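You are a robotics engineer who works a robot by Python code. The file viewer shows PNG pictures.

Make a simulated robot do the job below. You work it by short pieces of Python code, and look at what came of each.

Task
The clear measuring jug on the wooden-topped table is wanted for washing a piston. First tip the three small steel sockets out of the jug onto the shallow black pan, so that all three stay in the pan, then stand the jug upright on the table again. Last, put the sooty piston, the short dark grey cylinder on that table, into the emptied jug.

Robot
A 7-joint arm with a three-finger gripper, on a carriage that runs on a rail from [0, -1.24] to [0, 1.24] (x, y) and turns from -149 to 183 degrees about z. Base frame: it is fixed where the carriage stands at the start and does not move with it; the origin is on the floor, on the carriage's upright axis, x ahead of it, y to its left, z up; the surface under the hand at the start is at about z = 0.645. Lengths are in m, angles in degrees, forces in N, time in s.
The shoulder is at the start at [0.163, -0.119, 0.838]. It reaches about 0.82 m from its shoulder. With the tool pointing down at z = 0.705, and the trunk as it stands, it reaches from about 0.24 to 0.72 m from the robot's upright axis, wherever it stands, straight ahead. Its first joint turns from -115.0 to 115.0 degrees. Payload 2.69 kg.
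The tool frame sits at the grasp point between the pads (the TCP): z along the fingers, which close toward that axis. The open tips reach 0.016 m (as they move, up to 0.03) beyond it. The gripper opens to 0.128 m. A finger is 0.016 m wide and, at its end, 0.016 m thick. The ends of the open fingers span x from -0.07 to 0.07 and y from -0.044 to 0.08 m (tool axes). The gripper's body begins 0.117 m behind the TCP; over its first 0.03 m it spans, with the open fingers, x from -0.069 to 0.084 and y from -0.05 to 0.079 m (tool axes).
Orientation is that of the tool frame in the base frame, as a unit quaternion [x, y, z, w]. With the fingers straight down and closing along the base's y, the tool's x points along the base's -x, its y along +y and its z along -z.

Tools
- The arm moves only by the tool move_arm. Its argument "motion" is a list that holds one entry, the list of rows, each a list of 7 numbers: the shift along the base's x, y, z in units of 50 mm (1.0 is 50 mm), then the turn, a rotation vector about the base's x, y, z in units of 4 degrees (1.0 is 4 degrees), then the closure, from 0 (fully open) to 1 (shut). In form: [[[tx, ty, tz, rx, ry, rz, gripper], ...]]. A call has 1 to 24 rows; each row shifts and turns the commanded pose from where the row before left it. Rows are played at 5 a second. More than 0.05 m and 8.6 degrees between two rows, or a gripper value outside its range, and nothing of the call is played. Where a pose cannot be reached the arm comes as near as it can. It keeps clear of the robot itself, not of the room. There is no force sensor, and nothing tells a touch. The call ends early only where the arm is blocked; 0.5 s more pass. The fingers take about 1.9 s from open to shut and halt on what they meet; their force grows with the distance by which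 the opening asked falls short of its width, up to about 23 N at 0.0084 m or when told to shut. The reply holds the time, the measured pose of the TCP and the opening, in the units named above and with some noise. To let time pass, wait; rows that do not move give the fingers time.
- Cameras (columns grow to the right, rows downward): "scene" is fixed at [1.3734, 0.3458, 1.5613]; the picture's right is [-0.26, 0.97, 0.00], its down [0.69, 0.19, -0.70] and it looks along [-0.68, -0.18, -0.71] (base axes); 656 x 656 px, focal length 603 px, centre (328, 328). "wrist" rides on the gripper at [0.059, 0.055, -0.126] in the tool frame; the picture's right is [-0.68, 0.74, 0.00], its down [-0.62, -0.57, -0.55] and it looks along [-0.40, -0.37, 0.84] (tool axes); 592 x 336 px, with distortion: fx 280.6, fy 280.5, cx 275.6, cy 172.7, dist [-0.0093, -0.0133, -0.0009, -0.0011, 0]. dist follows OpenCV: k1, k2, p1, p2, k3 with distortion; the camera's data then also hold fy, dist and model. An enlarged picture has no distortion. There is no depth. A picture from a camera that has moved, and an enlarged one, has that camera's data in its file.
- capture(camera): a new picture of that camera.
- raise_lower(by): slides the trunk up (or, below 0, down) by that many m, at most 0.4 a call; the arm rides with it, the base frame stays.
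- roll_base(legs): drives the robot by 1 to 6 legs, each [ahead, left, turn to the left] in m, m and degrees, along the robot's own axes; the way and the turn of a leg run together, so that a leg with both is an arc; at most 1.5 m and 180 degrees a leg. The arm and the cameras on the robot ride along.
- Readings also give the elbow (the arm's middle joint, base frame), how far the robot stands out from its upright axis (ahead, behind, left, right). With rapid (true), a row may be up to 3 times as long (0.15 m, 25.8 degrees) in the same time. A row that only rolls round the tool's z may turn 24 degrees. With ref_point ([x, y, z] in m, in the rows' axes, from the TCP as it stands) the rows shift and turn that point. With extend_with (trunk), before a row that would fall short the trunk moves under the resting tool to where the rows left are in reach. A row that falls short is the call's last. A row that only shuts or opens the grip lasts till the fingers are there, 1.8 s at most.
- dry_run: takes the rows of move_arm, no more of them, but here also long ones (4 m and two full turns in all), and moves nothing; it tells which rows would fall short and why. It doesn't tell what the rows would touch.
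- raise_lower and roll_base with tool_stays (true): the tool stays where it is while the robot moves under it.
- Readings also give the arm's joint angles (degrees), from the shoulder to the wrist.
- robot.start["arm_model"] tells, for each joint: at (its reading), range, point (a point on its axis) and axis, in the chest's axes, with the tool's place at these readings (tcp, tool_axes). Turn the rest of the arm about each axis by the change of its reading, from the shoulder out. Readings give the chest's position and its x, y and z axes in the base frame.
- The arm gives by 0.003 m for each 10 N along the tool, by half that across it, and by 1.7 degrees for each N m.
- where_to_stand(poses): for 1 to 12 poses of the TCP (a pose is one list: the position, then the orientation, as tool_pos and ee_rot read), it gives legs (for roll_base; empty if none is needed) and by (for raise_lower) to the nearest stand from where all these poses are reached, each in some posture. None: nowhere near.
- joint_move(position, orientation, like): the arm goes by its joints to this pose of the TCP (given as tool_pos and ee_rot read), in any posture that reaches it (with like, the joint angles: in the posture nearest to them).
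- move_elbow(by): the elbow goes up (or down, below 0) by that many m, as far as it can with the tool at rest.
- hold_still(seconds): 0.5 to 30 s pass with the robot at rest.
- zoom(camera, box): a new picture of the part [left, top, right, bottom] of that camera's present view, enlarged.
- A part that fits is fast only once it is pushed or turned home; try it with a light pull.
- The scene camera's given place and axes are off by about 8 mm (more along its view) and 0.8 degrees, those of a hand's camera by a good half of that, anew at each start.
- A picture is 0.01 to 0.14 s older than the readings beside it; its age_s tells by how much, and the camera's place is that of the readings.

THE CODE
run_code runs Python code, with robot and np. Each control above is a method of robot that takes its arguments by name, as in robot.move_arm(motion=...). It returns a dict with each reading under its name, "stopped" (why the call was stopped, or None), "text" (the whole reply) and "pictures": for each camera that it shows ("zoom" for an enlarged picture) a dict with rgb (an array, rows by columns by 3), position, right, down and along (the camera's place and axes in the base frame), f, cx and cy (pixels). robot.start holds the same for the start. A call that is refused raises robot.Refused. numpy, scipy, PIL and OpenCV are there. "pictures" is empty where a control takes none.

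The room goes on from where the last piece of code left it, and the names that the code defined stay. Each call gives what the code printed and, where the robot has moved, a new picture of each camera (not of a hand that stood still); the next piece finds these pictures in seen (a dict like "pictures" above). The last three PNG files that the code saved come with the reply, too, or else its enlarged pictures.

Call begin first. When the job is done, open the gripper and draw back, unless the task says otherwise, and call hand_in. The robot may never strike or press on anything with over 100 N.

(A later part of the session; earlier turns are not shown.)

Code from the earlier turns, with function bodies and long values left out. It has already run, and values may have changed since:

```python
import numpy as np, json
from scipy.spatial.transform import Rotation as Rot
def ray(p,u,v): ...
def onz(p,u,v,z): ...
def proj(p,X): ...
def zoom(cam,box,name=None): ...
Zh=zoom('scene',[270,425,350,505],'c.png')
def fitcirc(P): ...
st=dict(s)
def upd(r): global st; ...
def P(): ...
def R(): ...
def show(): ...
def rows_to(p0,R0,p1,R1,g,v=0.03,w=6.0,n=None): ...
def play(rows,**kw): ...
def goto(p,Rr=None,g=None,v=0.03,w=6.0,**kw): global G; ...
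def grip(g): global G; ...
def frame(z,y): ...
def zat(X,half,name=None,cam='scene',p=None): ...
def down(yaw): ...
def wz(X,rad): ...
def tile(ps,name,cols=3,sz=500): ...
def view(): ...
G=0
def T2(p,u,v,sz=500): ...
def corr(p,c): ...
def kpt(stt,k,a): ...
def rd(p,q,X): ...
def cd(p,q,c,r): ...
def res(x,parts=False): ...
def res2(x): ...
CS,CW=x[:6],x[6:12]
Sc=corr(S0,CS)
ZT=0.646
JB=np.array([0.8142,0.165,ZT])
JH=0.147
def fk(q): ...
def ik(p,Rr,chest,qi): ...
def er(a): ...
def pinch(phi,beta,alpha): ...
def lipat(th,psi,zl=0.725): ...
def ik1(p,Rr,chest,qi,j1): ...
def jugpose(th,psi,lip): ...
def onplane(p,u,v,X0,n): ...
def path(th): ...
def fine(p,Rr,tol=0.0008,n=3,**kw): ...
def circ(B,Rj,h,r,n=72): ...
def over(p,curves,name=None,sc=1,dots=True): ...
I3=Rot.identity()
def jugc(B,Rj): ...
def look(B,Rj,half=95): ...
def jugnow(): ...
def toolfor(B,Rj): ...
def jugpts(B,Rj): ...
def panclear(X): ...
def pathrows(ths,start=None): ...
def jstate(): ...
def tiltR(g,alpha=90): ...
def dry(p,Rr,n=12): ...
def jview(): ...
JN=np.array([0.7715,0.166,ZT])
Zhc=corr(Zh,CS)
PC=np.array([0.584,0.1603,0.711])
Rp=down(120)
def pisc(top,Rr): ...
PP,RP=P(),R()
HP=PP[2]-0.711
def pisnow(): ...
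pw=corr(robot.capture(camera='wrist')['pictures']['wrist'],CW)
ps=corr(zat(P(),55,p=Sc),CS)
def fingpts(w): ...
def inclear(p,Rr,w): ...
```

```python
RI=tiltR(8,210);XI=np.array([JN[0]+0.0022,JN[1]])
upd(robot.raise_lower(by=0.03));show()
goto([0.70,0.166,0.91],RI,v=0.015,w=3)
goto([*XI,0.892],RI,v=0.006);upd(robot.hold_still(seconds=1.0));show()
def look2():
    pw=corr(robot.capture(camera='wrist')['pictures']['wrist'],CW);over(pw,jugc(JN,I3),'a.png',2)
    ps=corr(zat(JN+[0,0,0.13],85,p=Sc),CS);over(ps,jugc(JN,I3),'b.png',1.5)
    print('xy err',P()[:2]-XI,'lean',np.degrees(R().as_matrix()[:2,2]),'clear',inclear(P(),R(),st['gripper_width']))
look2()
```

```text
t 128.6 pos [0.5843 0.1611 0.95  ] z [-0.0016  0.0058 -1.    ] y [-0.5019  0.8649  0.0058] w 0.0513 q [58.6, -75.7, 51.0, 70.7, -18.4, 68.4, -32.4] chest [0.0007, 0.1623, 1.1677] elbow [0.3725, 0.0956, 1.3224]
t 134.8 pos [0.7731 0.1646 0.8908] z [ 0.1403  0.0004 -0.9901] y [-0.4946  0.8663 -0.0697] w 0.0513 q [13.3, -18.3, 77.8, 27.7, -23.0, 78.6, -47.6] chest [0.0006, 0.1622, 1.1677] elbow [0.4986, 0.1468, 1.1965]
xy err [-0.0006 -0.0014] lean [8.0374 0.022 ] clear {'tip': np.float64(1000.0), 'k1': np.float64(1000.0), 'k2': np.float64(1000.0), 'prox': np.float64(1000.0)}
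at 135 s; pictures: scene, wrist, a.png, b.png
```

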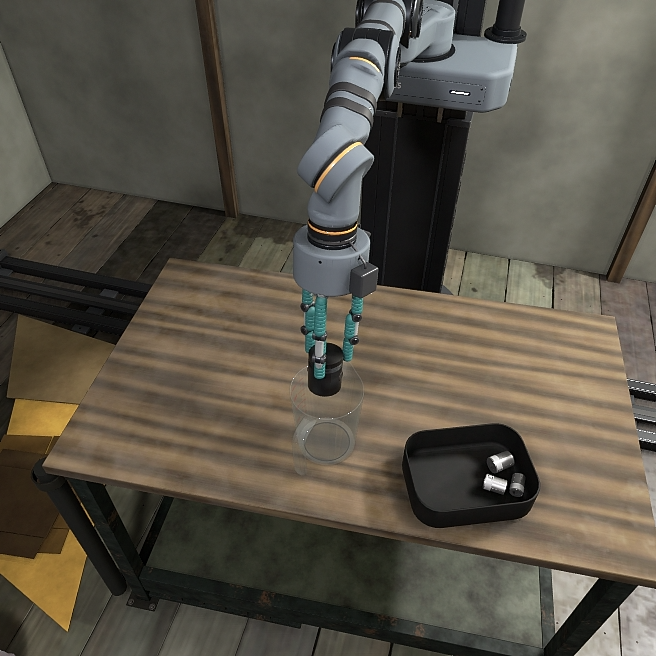

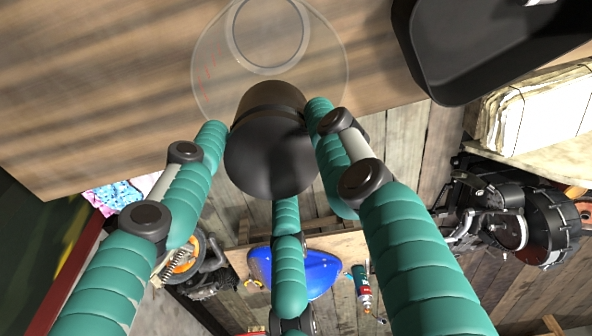

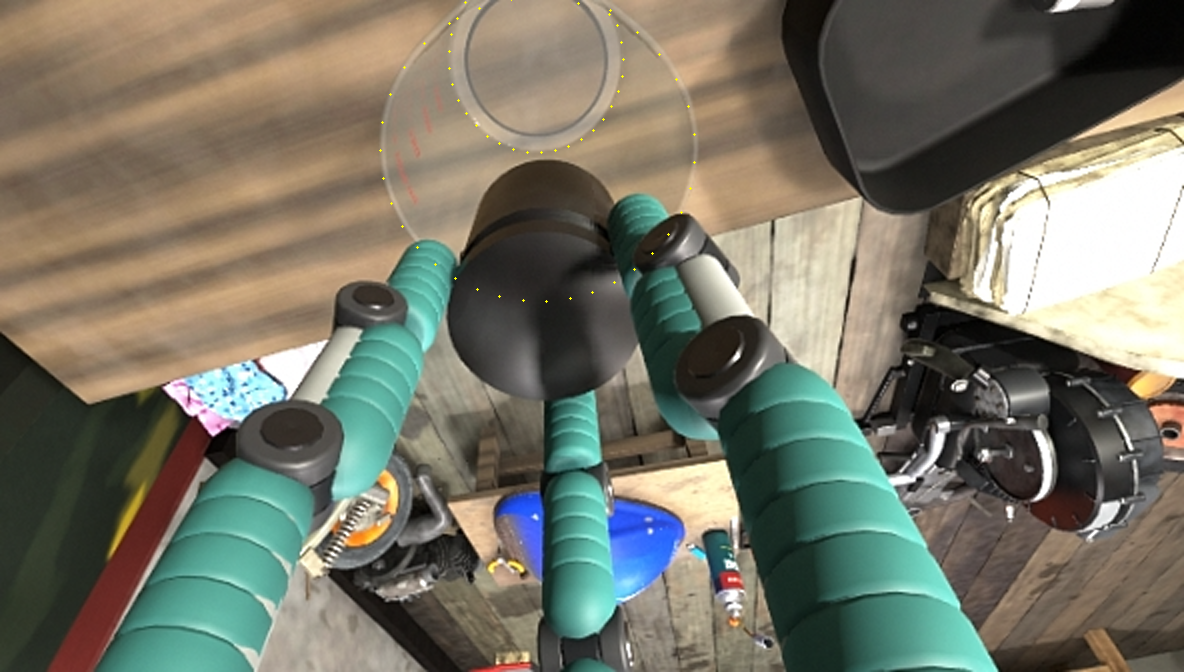

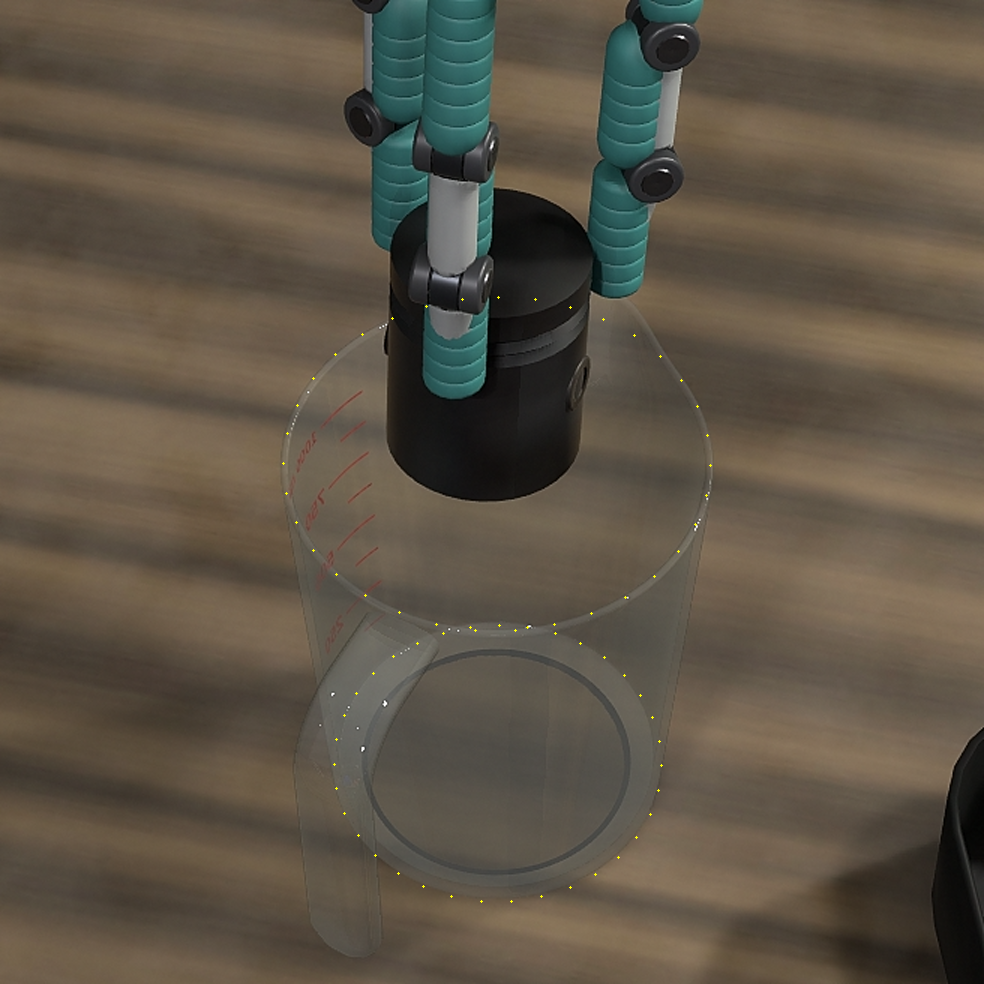

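```python
upd(robot.raise_lower(by=-0.06));show()
goto([*XI,0.822],RI,v=0.003);show()
upd(robot.raise_lower(by=-0.03));upd(robot.hold_still(seconds=0.6));show();look2()
```

```text
t 136.2 pos [0.7725 0.1657 0.8305] z [ 0.1326 -0.0016 -0.9912] y [-0.4967  0.8653 -0.0678] w 0.0513 q [11.9, -16.5, 78.7, 25.2, -23.9, 81.0, -48.8] chest [0.0003, 0.1632, 1.1092] elbow [0.5029, 0.1525, 1.1293]
t 137.2 pos [0.7742 0.1669 0.8221] z [ 0.139  -0.0019 -0.9903] y [-0.4966  0.865  -0.0713] w 0.0513 q [13.3, -18.3, 79.5, 25.7, -23.1, 78.8, -47.5] chest [0.0006, 0.1633, 1.1092] elbow [0.5005, 0.1494, 1.1284]
t 138.9 pos [0.7732 0.1662 0.7924] z [ 0.139  -0.0019 -0.9903] y [-0.4966  0.865  -0.0713] w 0.0517 q [13.0, -17.9, 79.1, 26.2, -23.1, 78.8, -47.6] chest [-0.0005, 0.1638, 1.0775] elbow [0.4982, 0.1477, 1.0977]
xy err [-0.0005  0.0002] lean [ 7.963  -0.1083] clear {'tip': np.float64(8.5), 'k1': np.float64(15.6), 'k2': np.float64(1000.0), 'prox': np.float64(1000.0)}
at 139 s; pictures: scene, wrist, a.png, b.png
```

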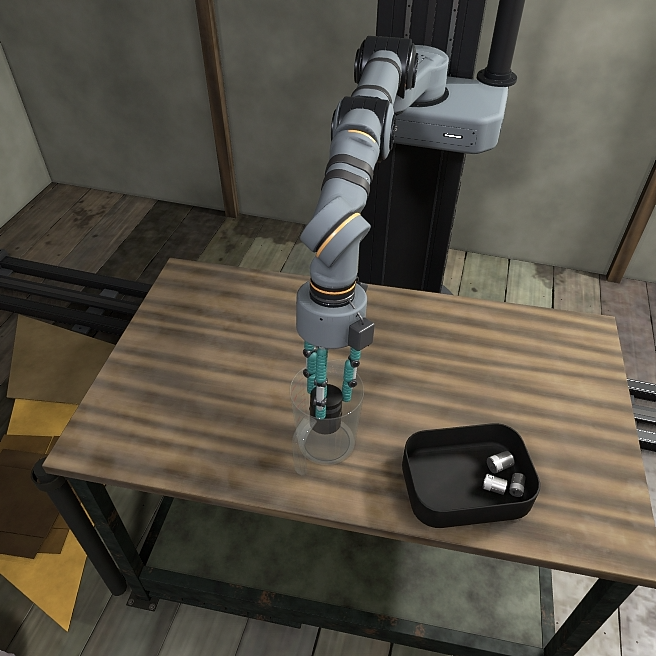

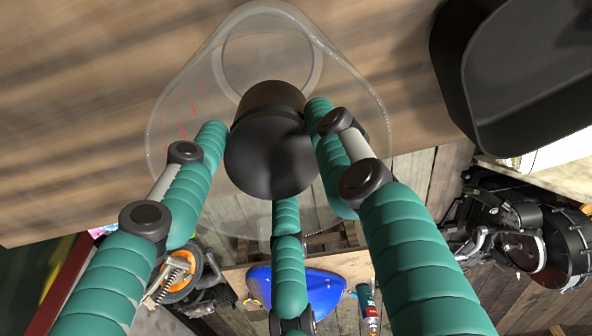

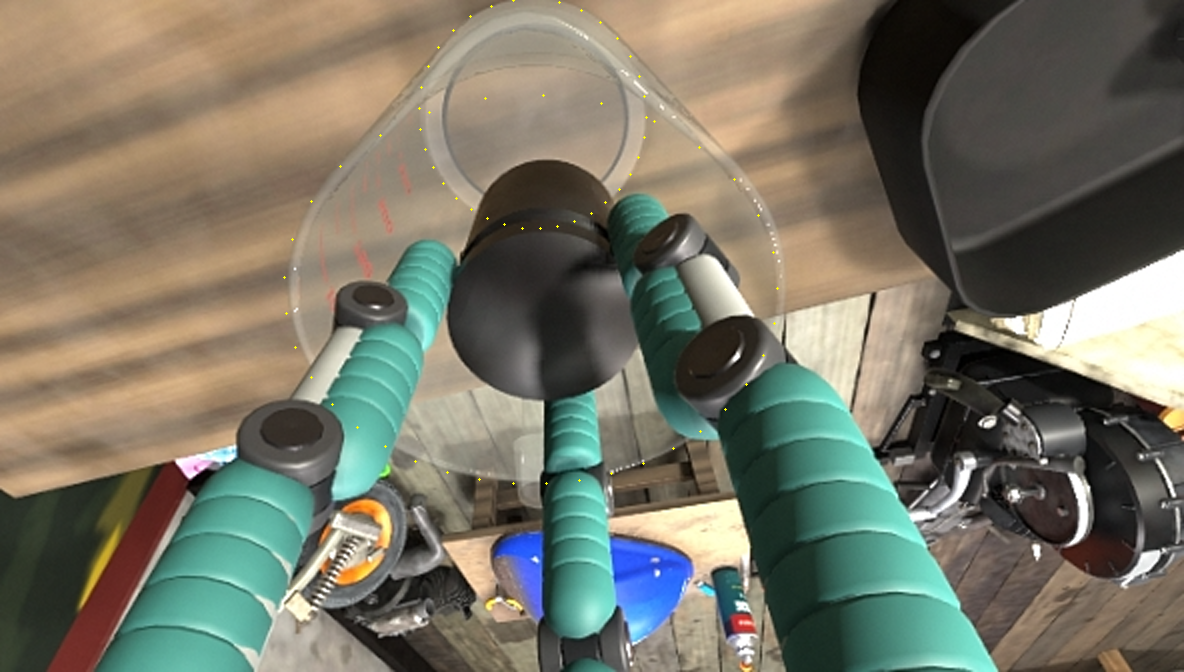

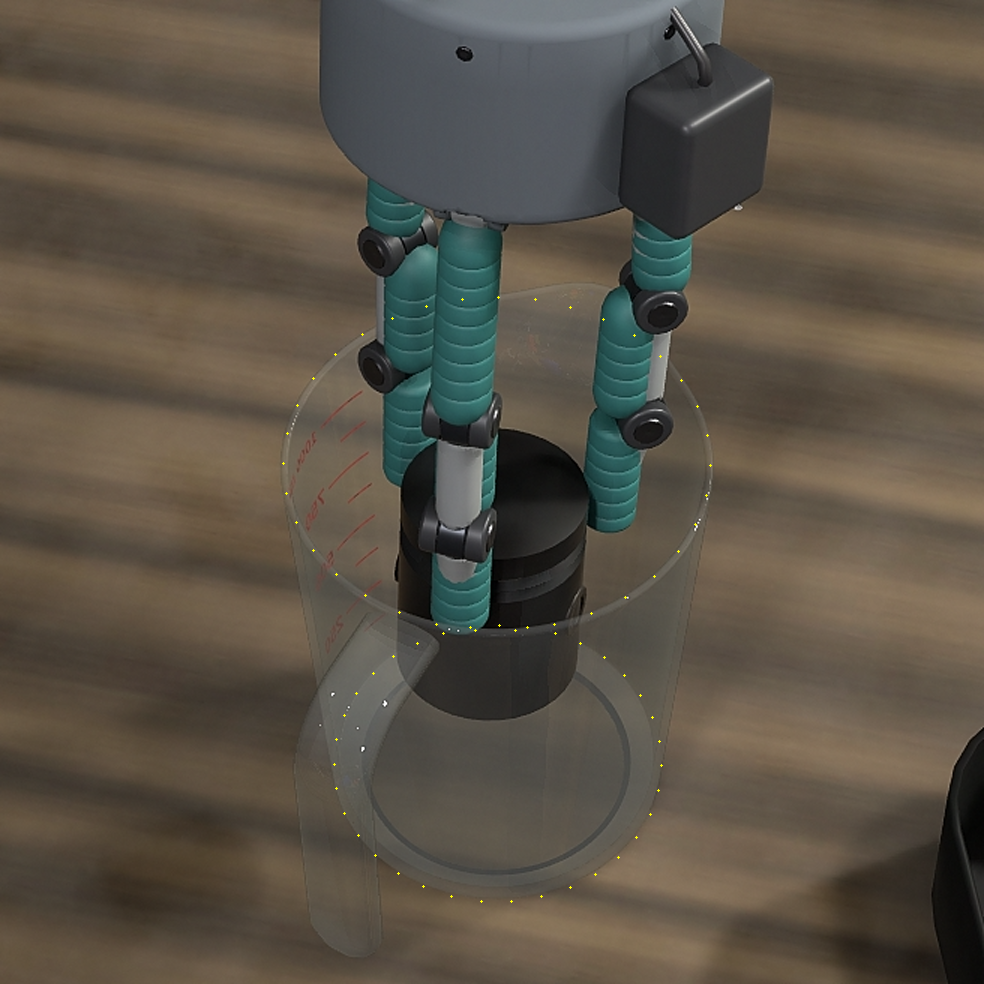

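```python
upd(robot.raise_lower(by=-0.026));show()
upd(robot.raise_lower(by=float(0.745-P()[2])));upd(robot.hold_still(seconds=0.6));show();look2()
```

```text
t 139.9 pos [0.7731 0.1661 0.767 ] z [ 0.1409 -0.0014 -0.99  ] y [-0.4965  0.865  -0.0719] w 0.0517 q [12.8, -17.7, 79.3, 26.3, -22.9, 78.4, -47.5] chest [-0.0006, 0.163, 1.0538] elbow [0.5038, 0.1462, 1.0723]
t 141.5 pos [0.7732 0.1664 0.7438] z [ 0.139  -0.0019 -0.9903] y [-0.4966  0.865  -0.0713] w 0.0517 q [12.7, -17.5, 79.0, 26.4, -23.0, 78.7, -47.6] chest [0.0012, 0.1631, 1.0285] elbow [0.5011, 0.1478, 1.0457]
xy err [-0.0005  0.0004] lean [ 7.963  -0.1083] clear {'tip': np.float64(5.3), 'k1': np.float64(4.6), 'k2': np.float64(3.4), 'prox': np.float64(1000.0)}
at 141 s; pictures: scene, wrist, a.png, b.png
```

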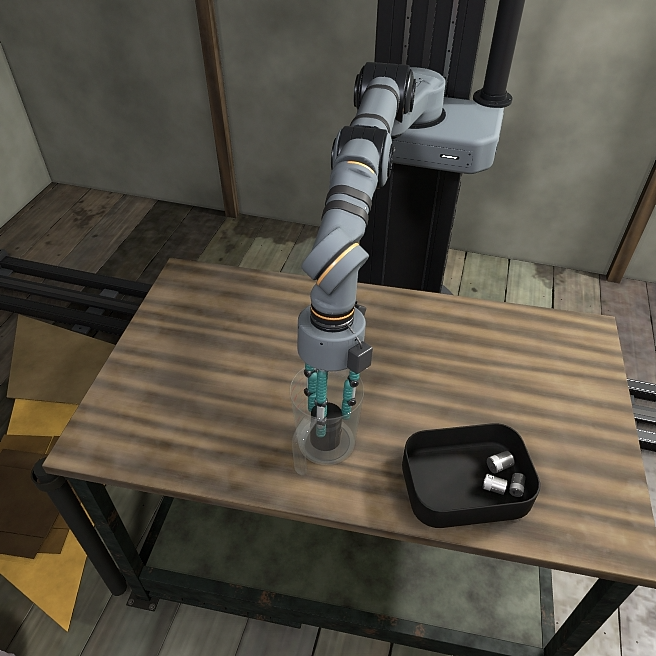

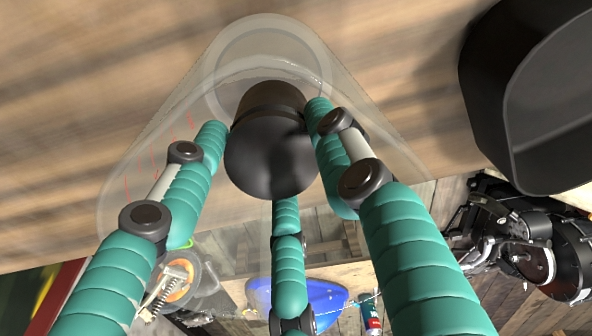

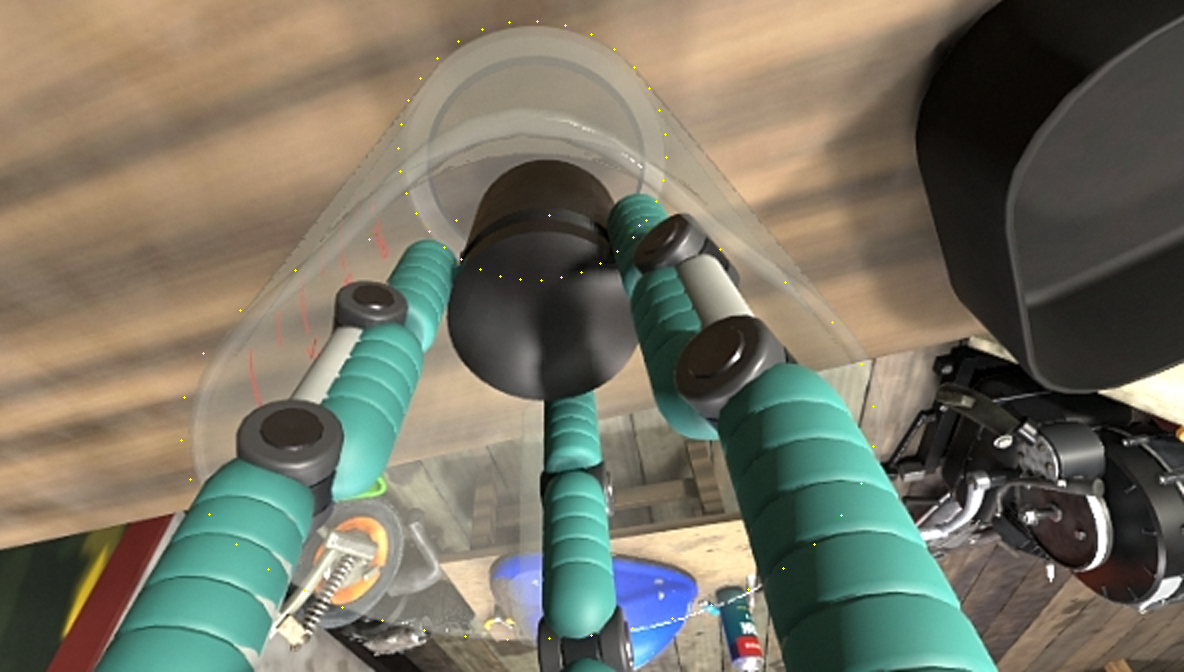

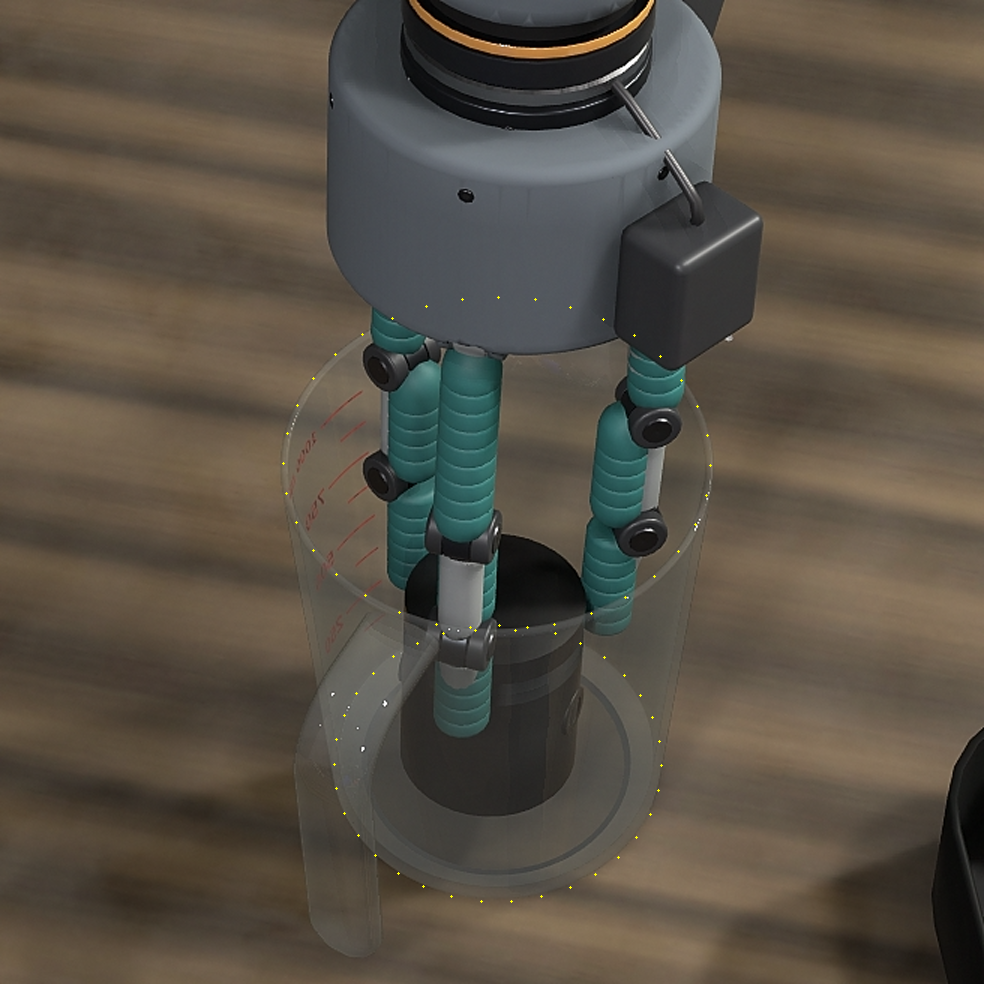

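```python
play([[0.002,0,-0.04,0,0,0,1.0]]*5);show()
dz=0.7285-P()[2]
play([[0,0,dz/0.05/5,0,0,0,1.0]]*5);upd(robot.hold_still(seconds=0.6));show();look2()
```

```text
t 142.8 pos [0.7749 0.166  0.7336] z [ 0.139  -0.0019 -0.9903] y [-0.4966  0.865  -0.0713] w 0.0517 q [12.3, -17.0, 80.3, 25.9, -22.7, 77.6, -47.4] chest [0.0011, 0.1631, 1.0285] elbow [0.5033, 0.1486, 1.0418]
t 144.6 pos [0.7738 0.1655 0.7284] z [ 0.139  -0.0019 -0.9903] y [-0.4966  0.865  -0.0713] w 0.0517 q [12.0, -16.7, 81.0, 25.6, -22.5, 77.1, -47.3] chest [0.0012, 0.1631, 1.0285] elbow [0.5033, 0.1466, 1.0401]
xy err [ 0.0001 -0.0005] lean [ 7.963  -0.1083] clear {'tip': np.float64(3.6), 'k1': np.float64(3.7), 'k2': np.float64(2.9), 'prox': np.float64(3.7)}
at 145 s; pictures: scene, wrist, a.png, b.png
```

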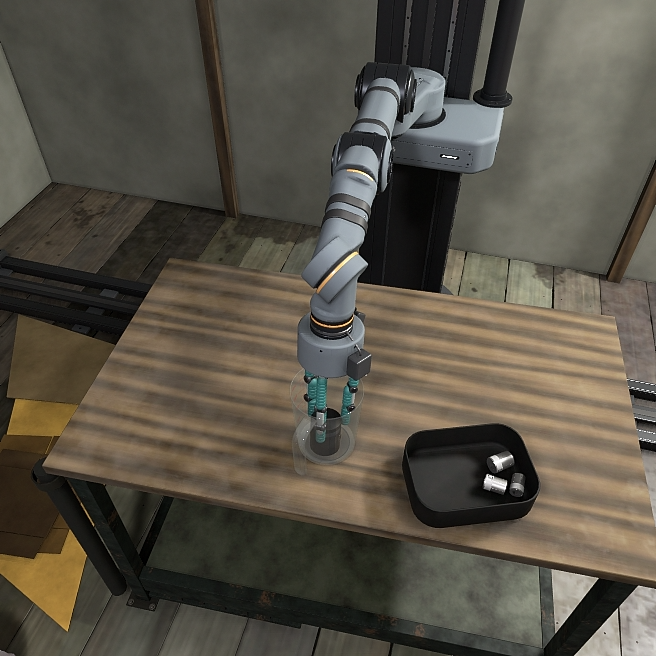

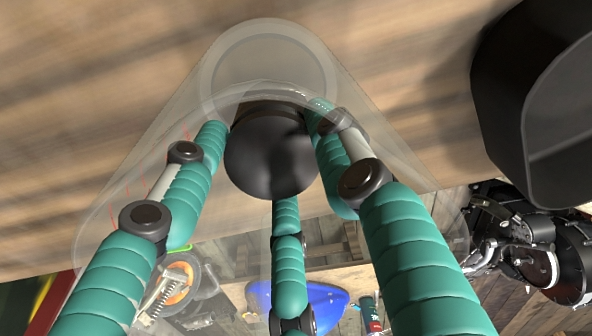

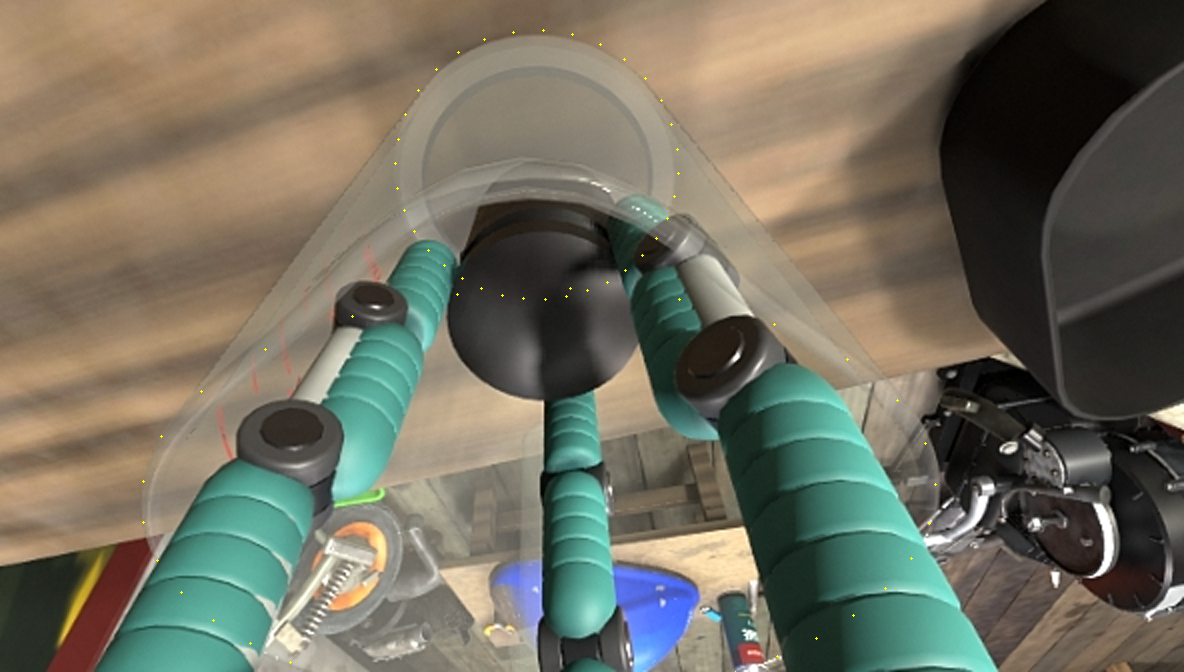

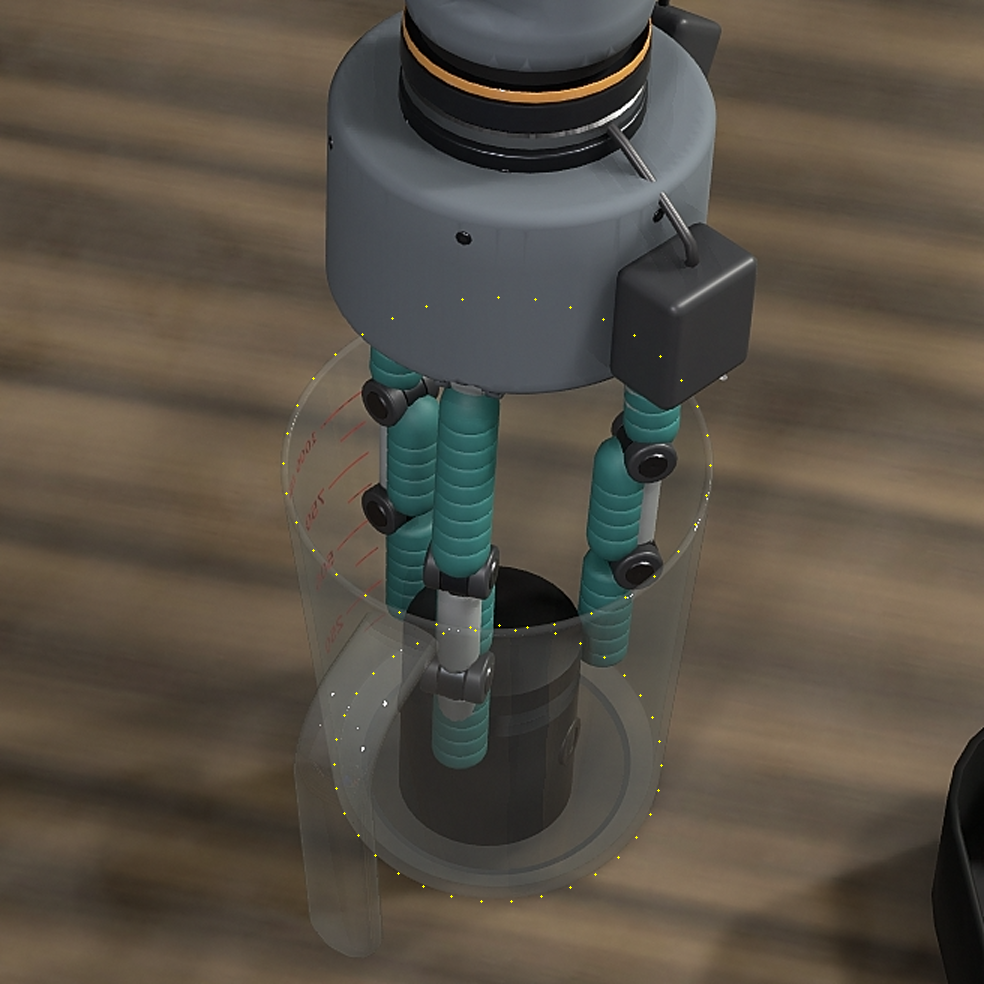

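```python
play([[0,0,-0.015,0,0,0,1.0]]*2+[[0,0,0,0,0,0,1.0]]*2);show()
grip(0.56);upd(robot.hold_still(seconds=1.0));show();look2()
```

```text
t 145.5 pos [0.7737 0.1654 0.7279] z [ 0.1409 -0.0014 -0.99  ] y [-0.4965  0.865  -0.0719] w 0.0517 q [11.9, -16.5, 81.2, 25.5, -22.4, 77.1, -47.4] chest [0.0008, 0.163, 1.0285] elbow [0.5033, 0.1466, 1.0401]
t 147.1 pos [0.7734 0.1663 0.7273] z [ 0.1404  0.0004 -0.9901] y [-0.495   0.8661 -0.0698] w 0.0555 q [12.0, -16.6, 81.2, 25.5, -22.4, 76.9, -47.3] chest [0.001, 0.163, 1.0285] elbow [0.5033, 0.1489, 1.0385]
xy err [-0.0003  0.0003] lean [8.0451 0.0241] clear {'tip': np.float64(2.1), 'k1': np.float64(1.8), 'k2': np.float64(0.7), 'prox': np.float64(1.5)}
at 147 s; pictures: scene, wrist, a.png, b.png
```

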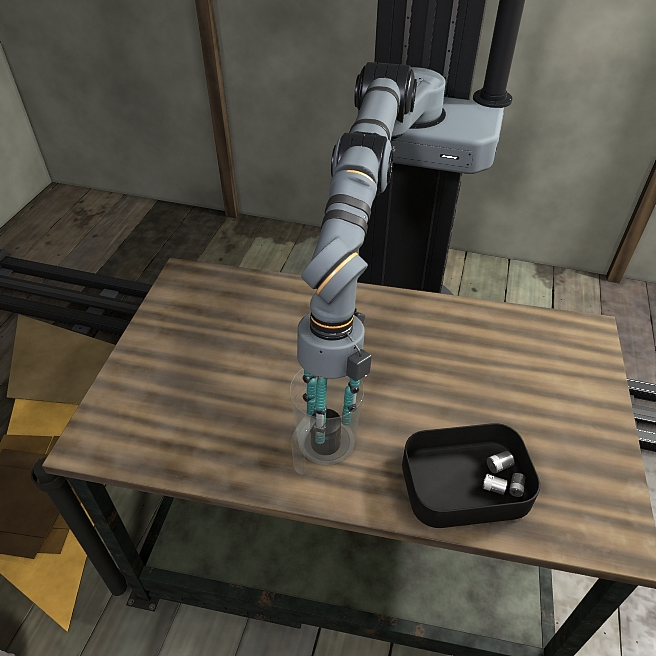

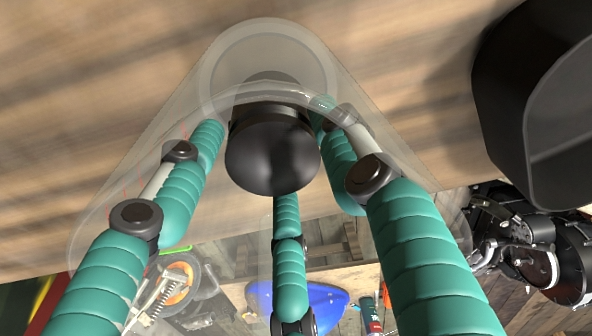

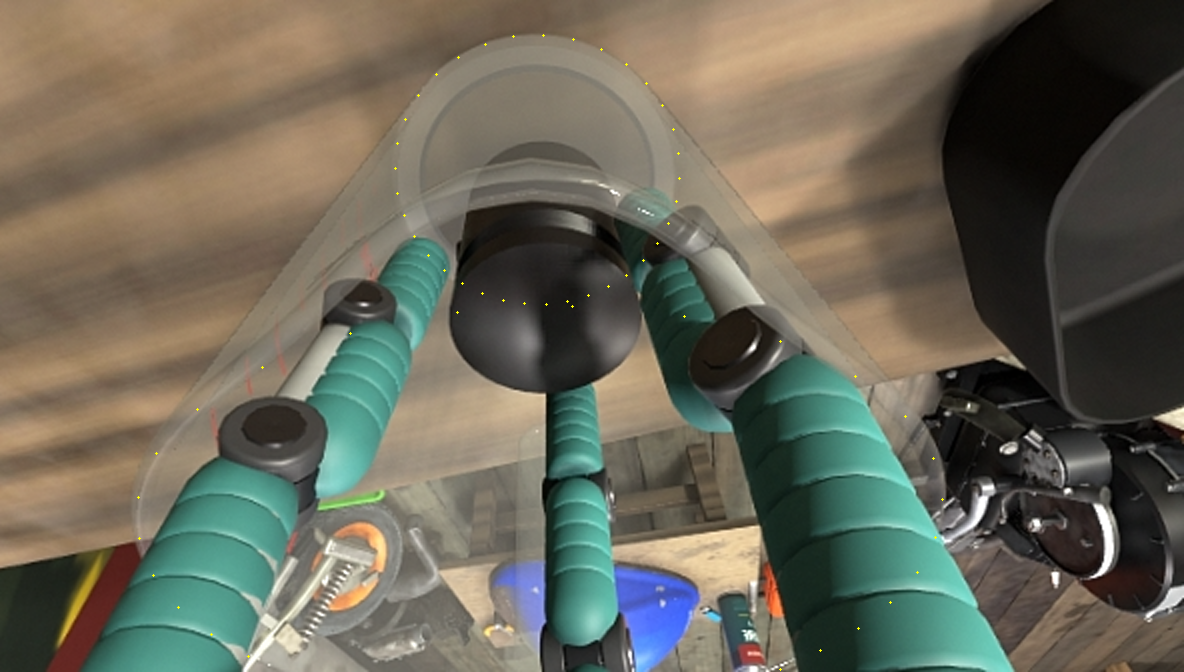

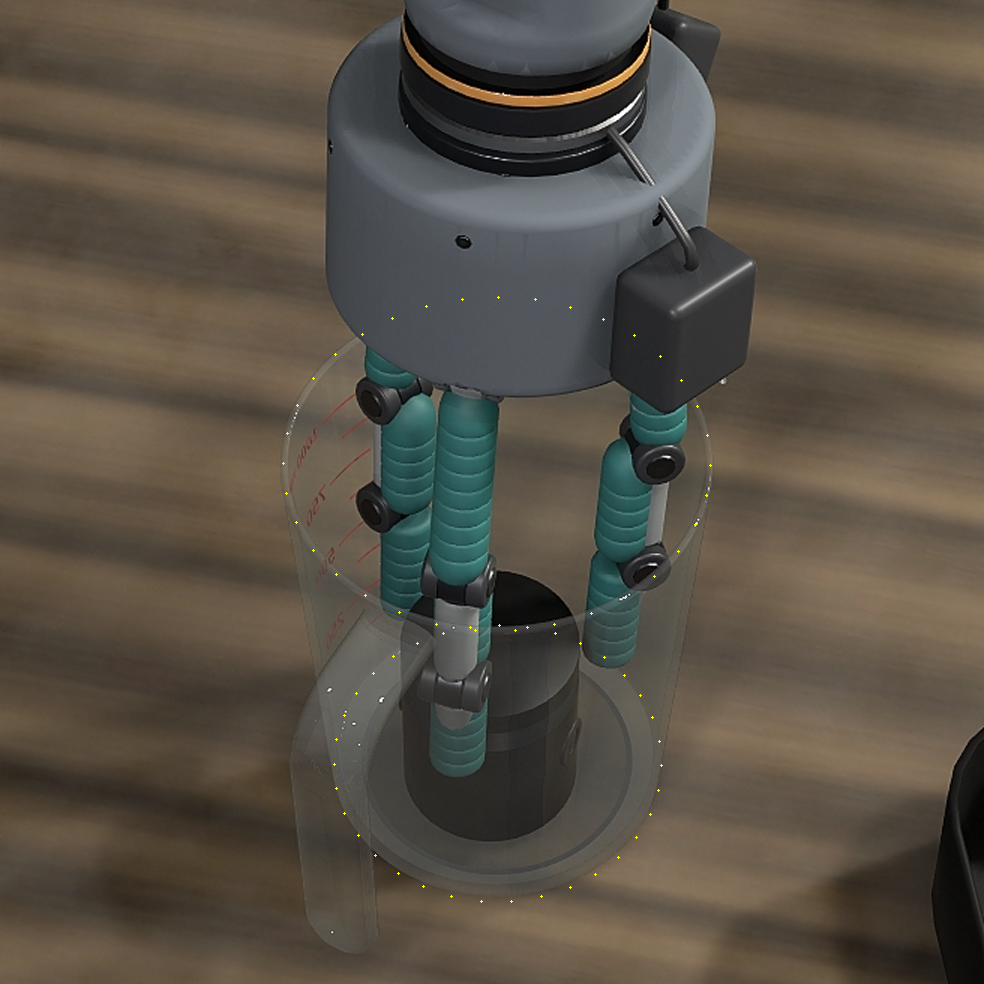

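```python
play([[0,0,0.04,0,0,0,G]]*12);upd(robot.hold_still(seconds=0.6));show();look2()
```

```text
t 150.5 pos [0.7751 0.1655 0.7509] z [ 0.1404  0.0004 -0.9901] y [-0.495   0.8661 -0.0698] w 0.0555 q [11.7, -16.2, 78.2, 26.5, -23.3, 79.5, -48.3] chest [0.001, 0.1631, 1.0285] elbow [0.5025, 0.1485, 1.0546]
xy err [ 0.0014 -0.0005] lean [8.0451 0.0241] clear {'tip': np.float64(1.9), 'k1': np.float64(2.6), 'k2': np.float64(10.8), 'prox': np.float64(1000.0)}
at 151 s; pictures: scene, wrist, a.png, b.png
```

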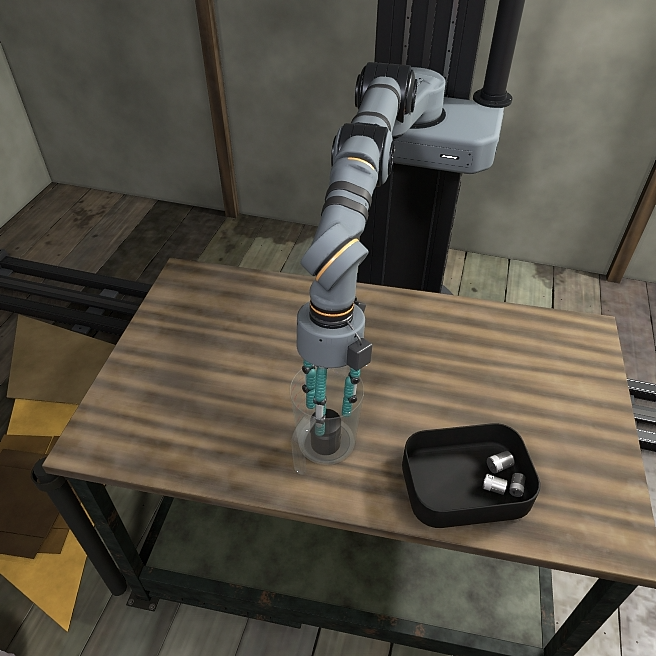

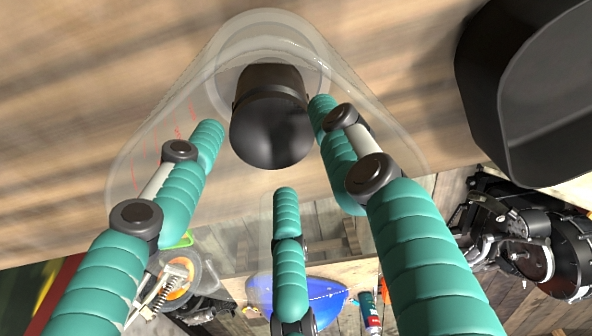

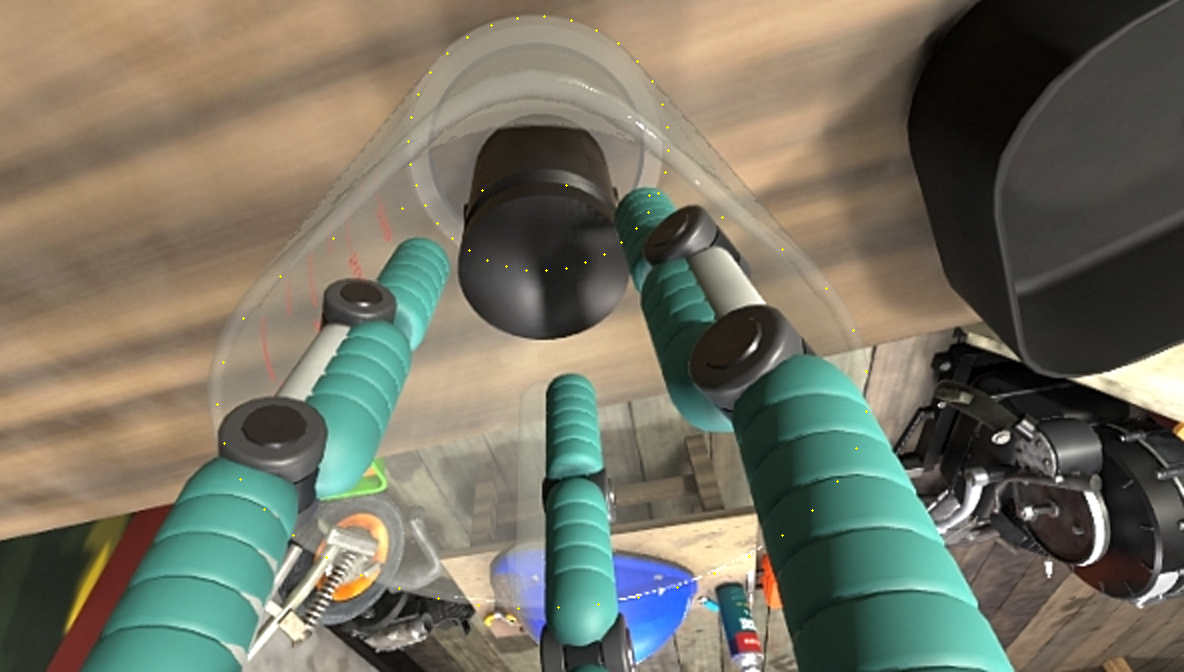

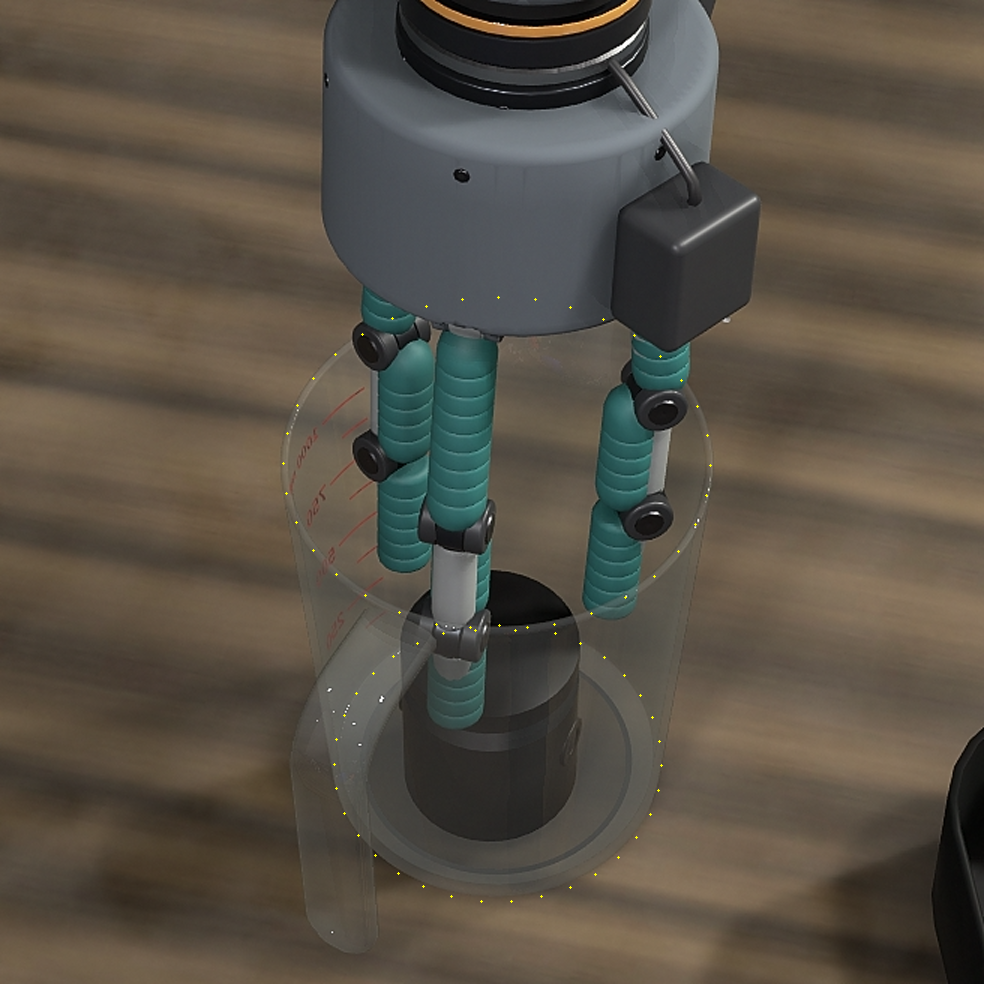

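```python
play([[-0.005,0,0.05,0,0,0,G]]*4)
grip(0.70)
upd(robot.raise_lower(by=0.14));show()
goto([0.60,0.165,0.97],down(120),v=0.025,w=4);grip(0)
goto([0.48,0.165,1.0],down(120),v=0.025);upd(robot.hold_still(seconds=2));show()
ps=corr(zat(JN+[0,0,0.08],75,p=Sc),CS);over(ps,jugc(JN,I3),'a.png',1.3)
Zp3=zoom('scene',[390,395,550,555],'b.png')
print('jug moved',np.linalg.norm(JN-JB))
```

```text
t 154.6 pos [0.7743 0.1649 0.9   ] z [ 0.1428 -0.0009 -0.9898] y [-0.4964  0.8651 -0.0724] w 0.0386 q [13.1, -18.0, 76.8, 27.1, -23.7, 80.4, -48.2] chest [0.0021, 0.1632, 1.1688] elbow [0.5017, 0.1456, 1.1998]
t 161.4 pos [0.4801 0.1665 1.0013] z [ 0.0005 -0.0019 -1.    ] y [-0.4986  0.8668 -0.0019] w 0.1275 q [69.3, -92.3, 33.8, 93.5, -16.7, 61.7, -23.7] chest [-0.0006, 0.1628, 1.1764] elbow [0.286, 0.0881, 1.3947]
jug moved 0.042711707996754306
at 161 s; pictures: scene, wrist, a.png, b.png
```

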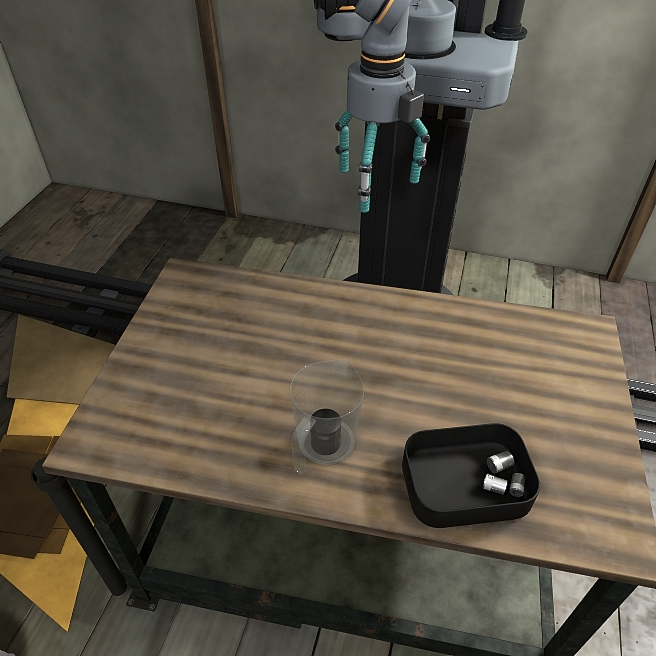

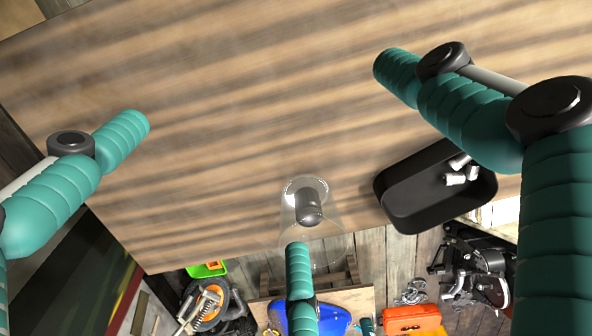

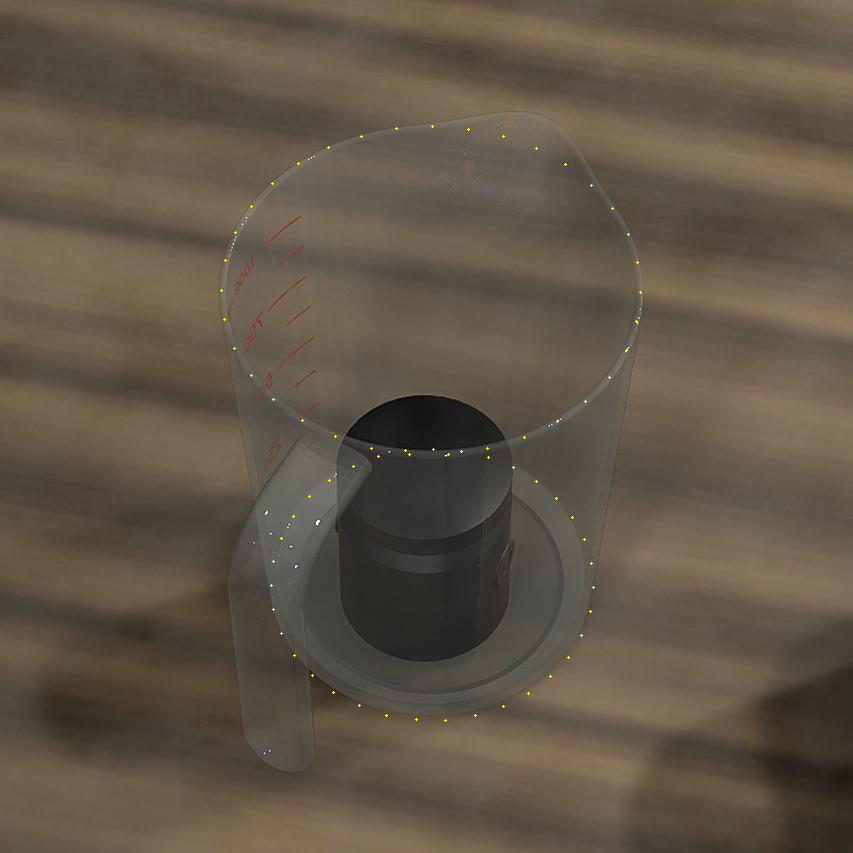

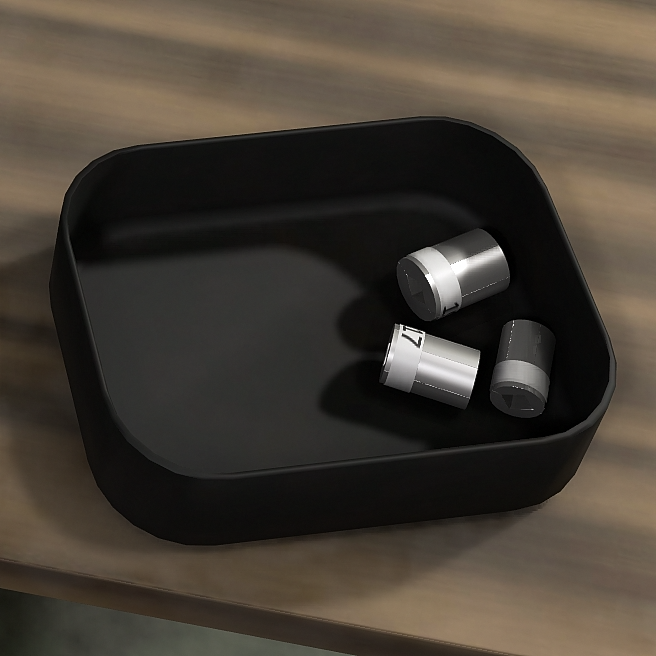

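Request:
hand_in()

```text
Handed in.
```

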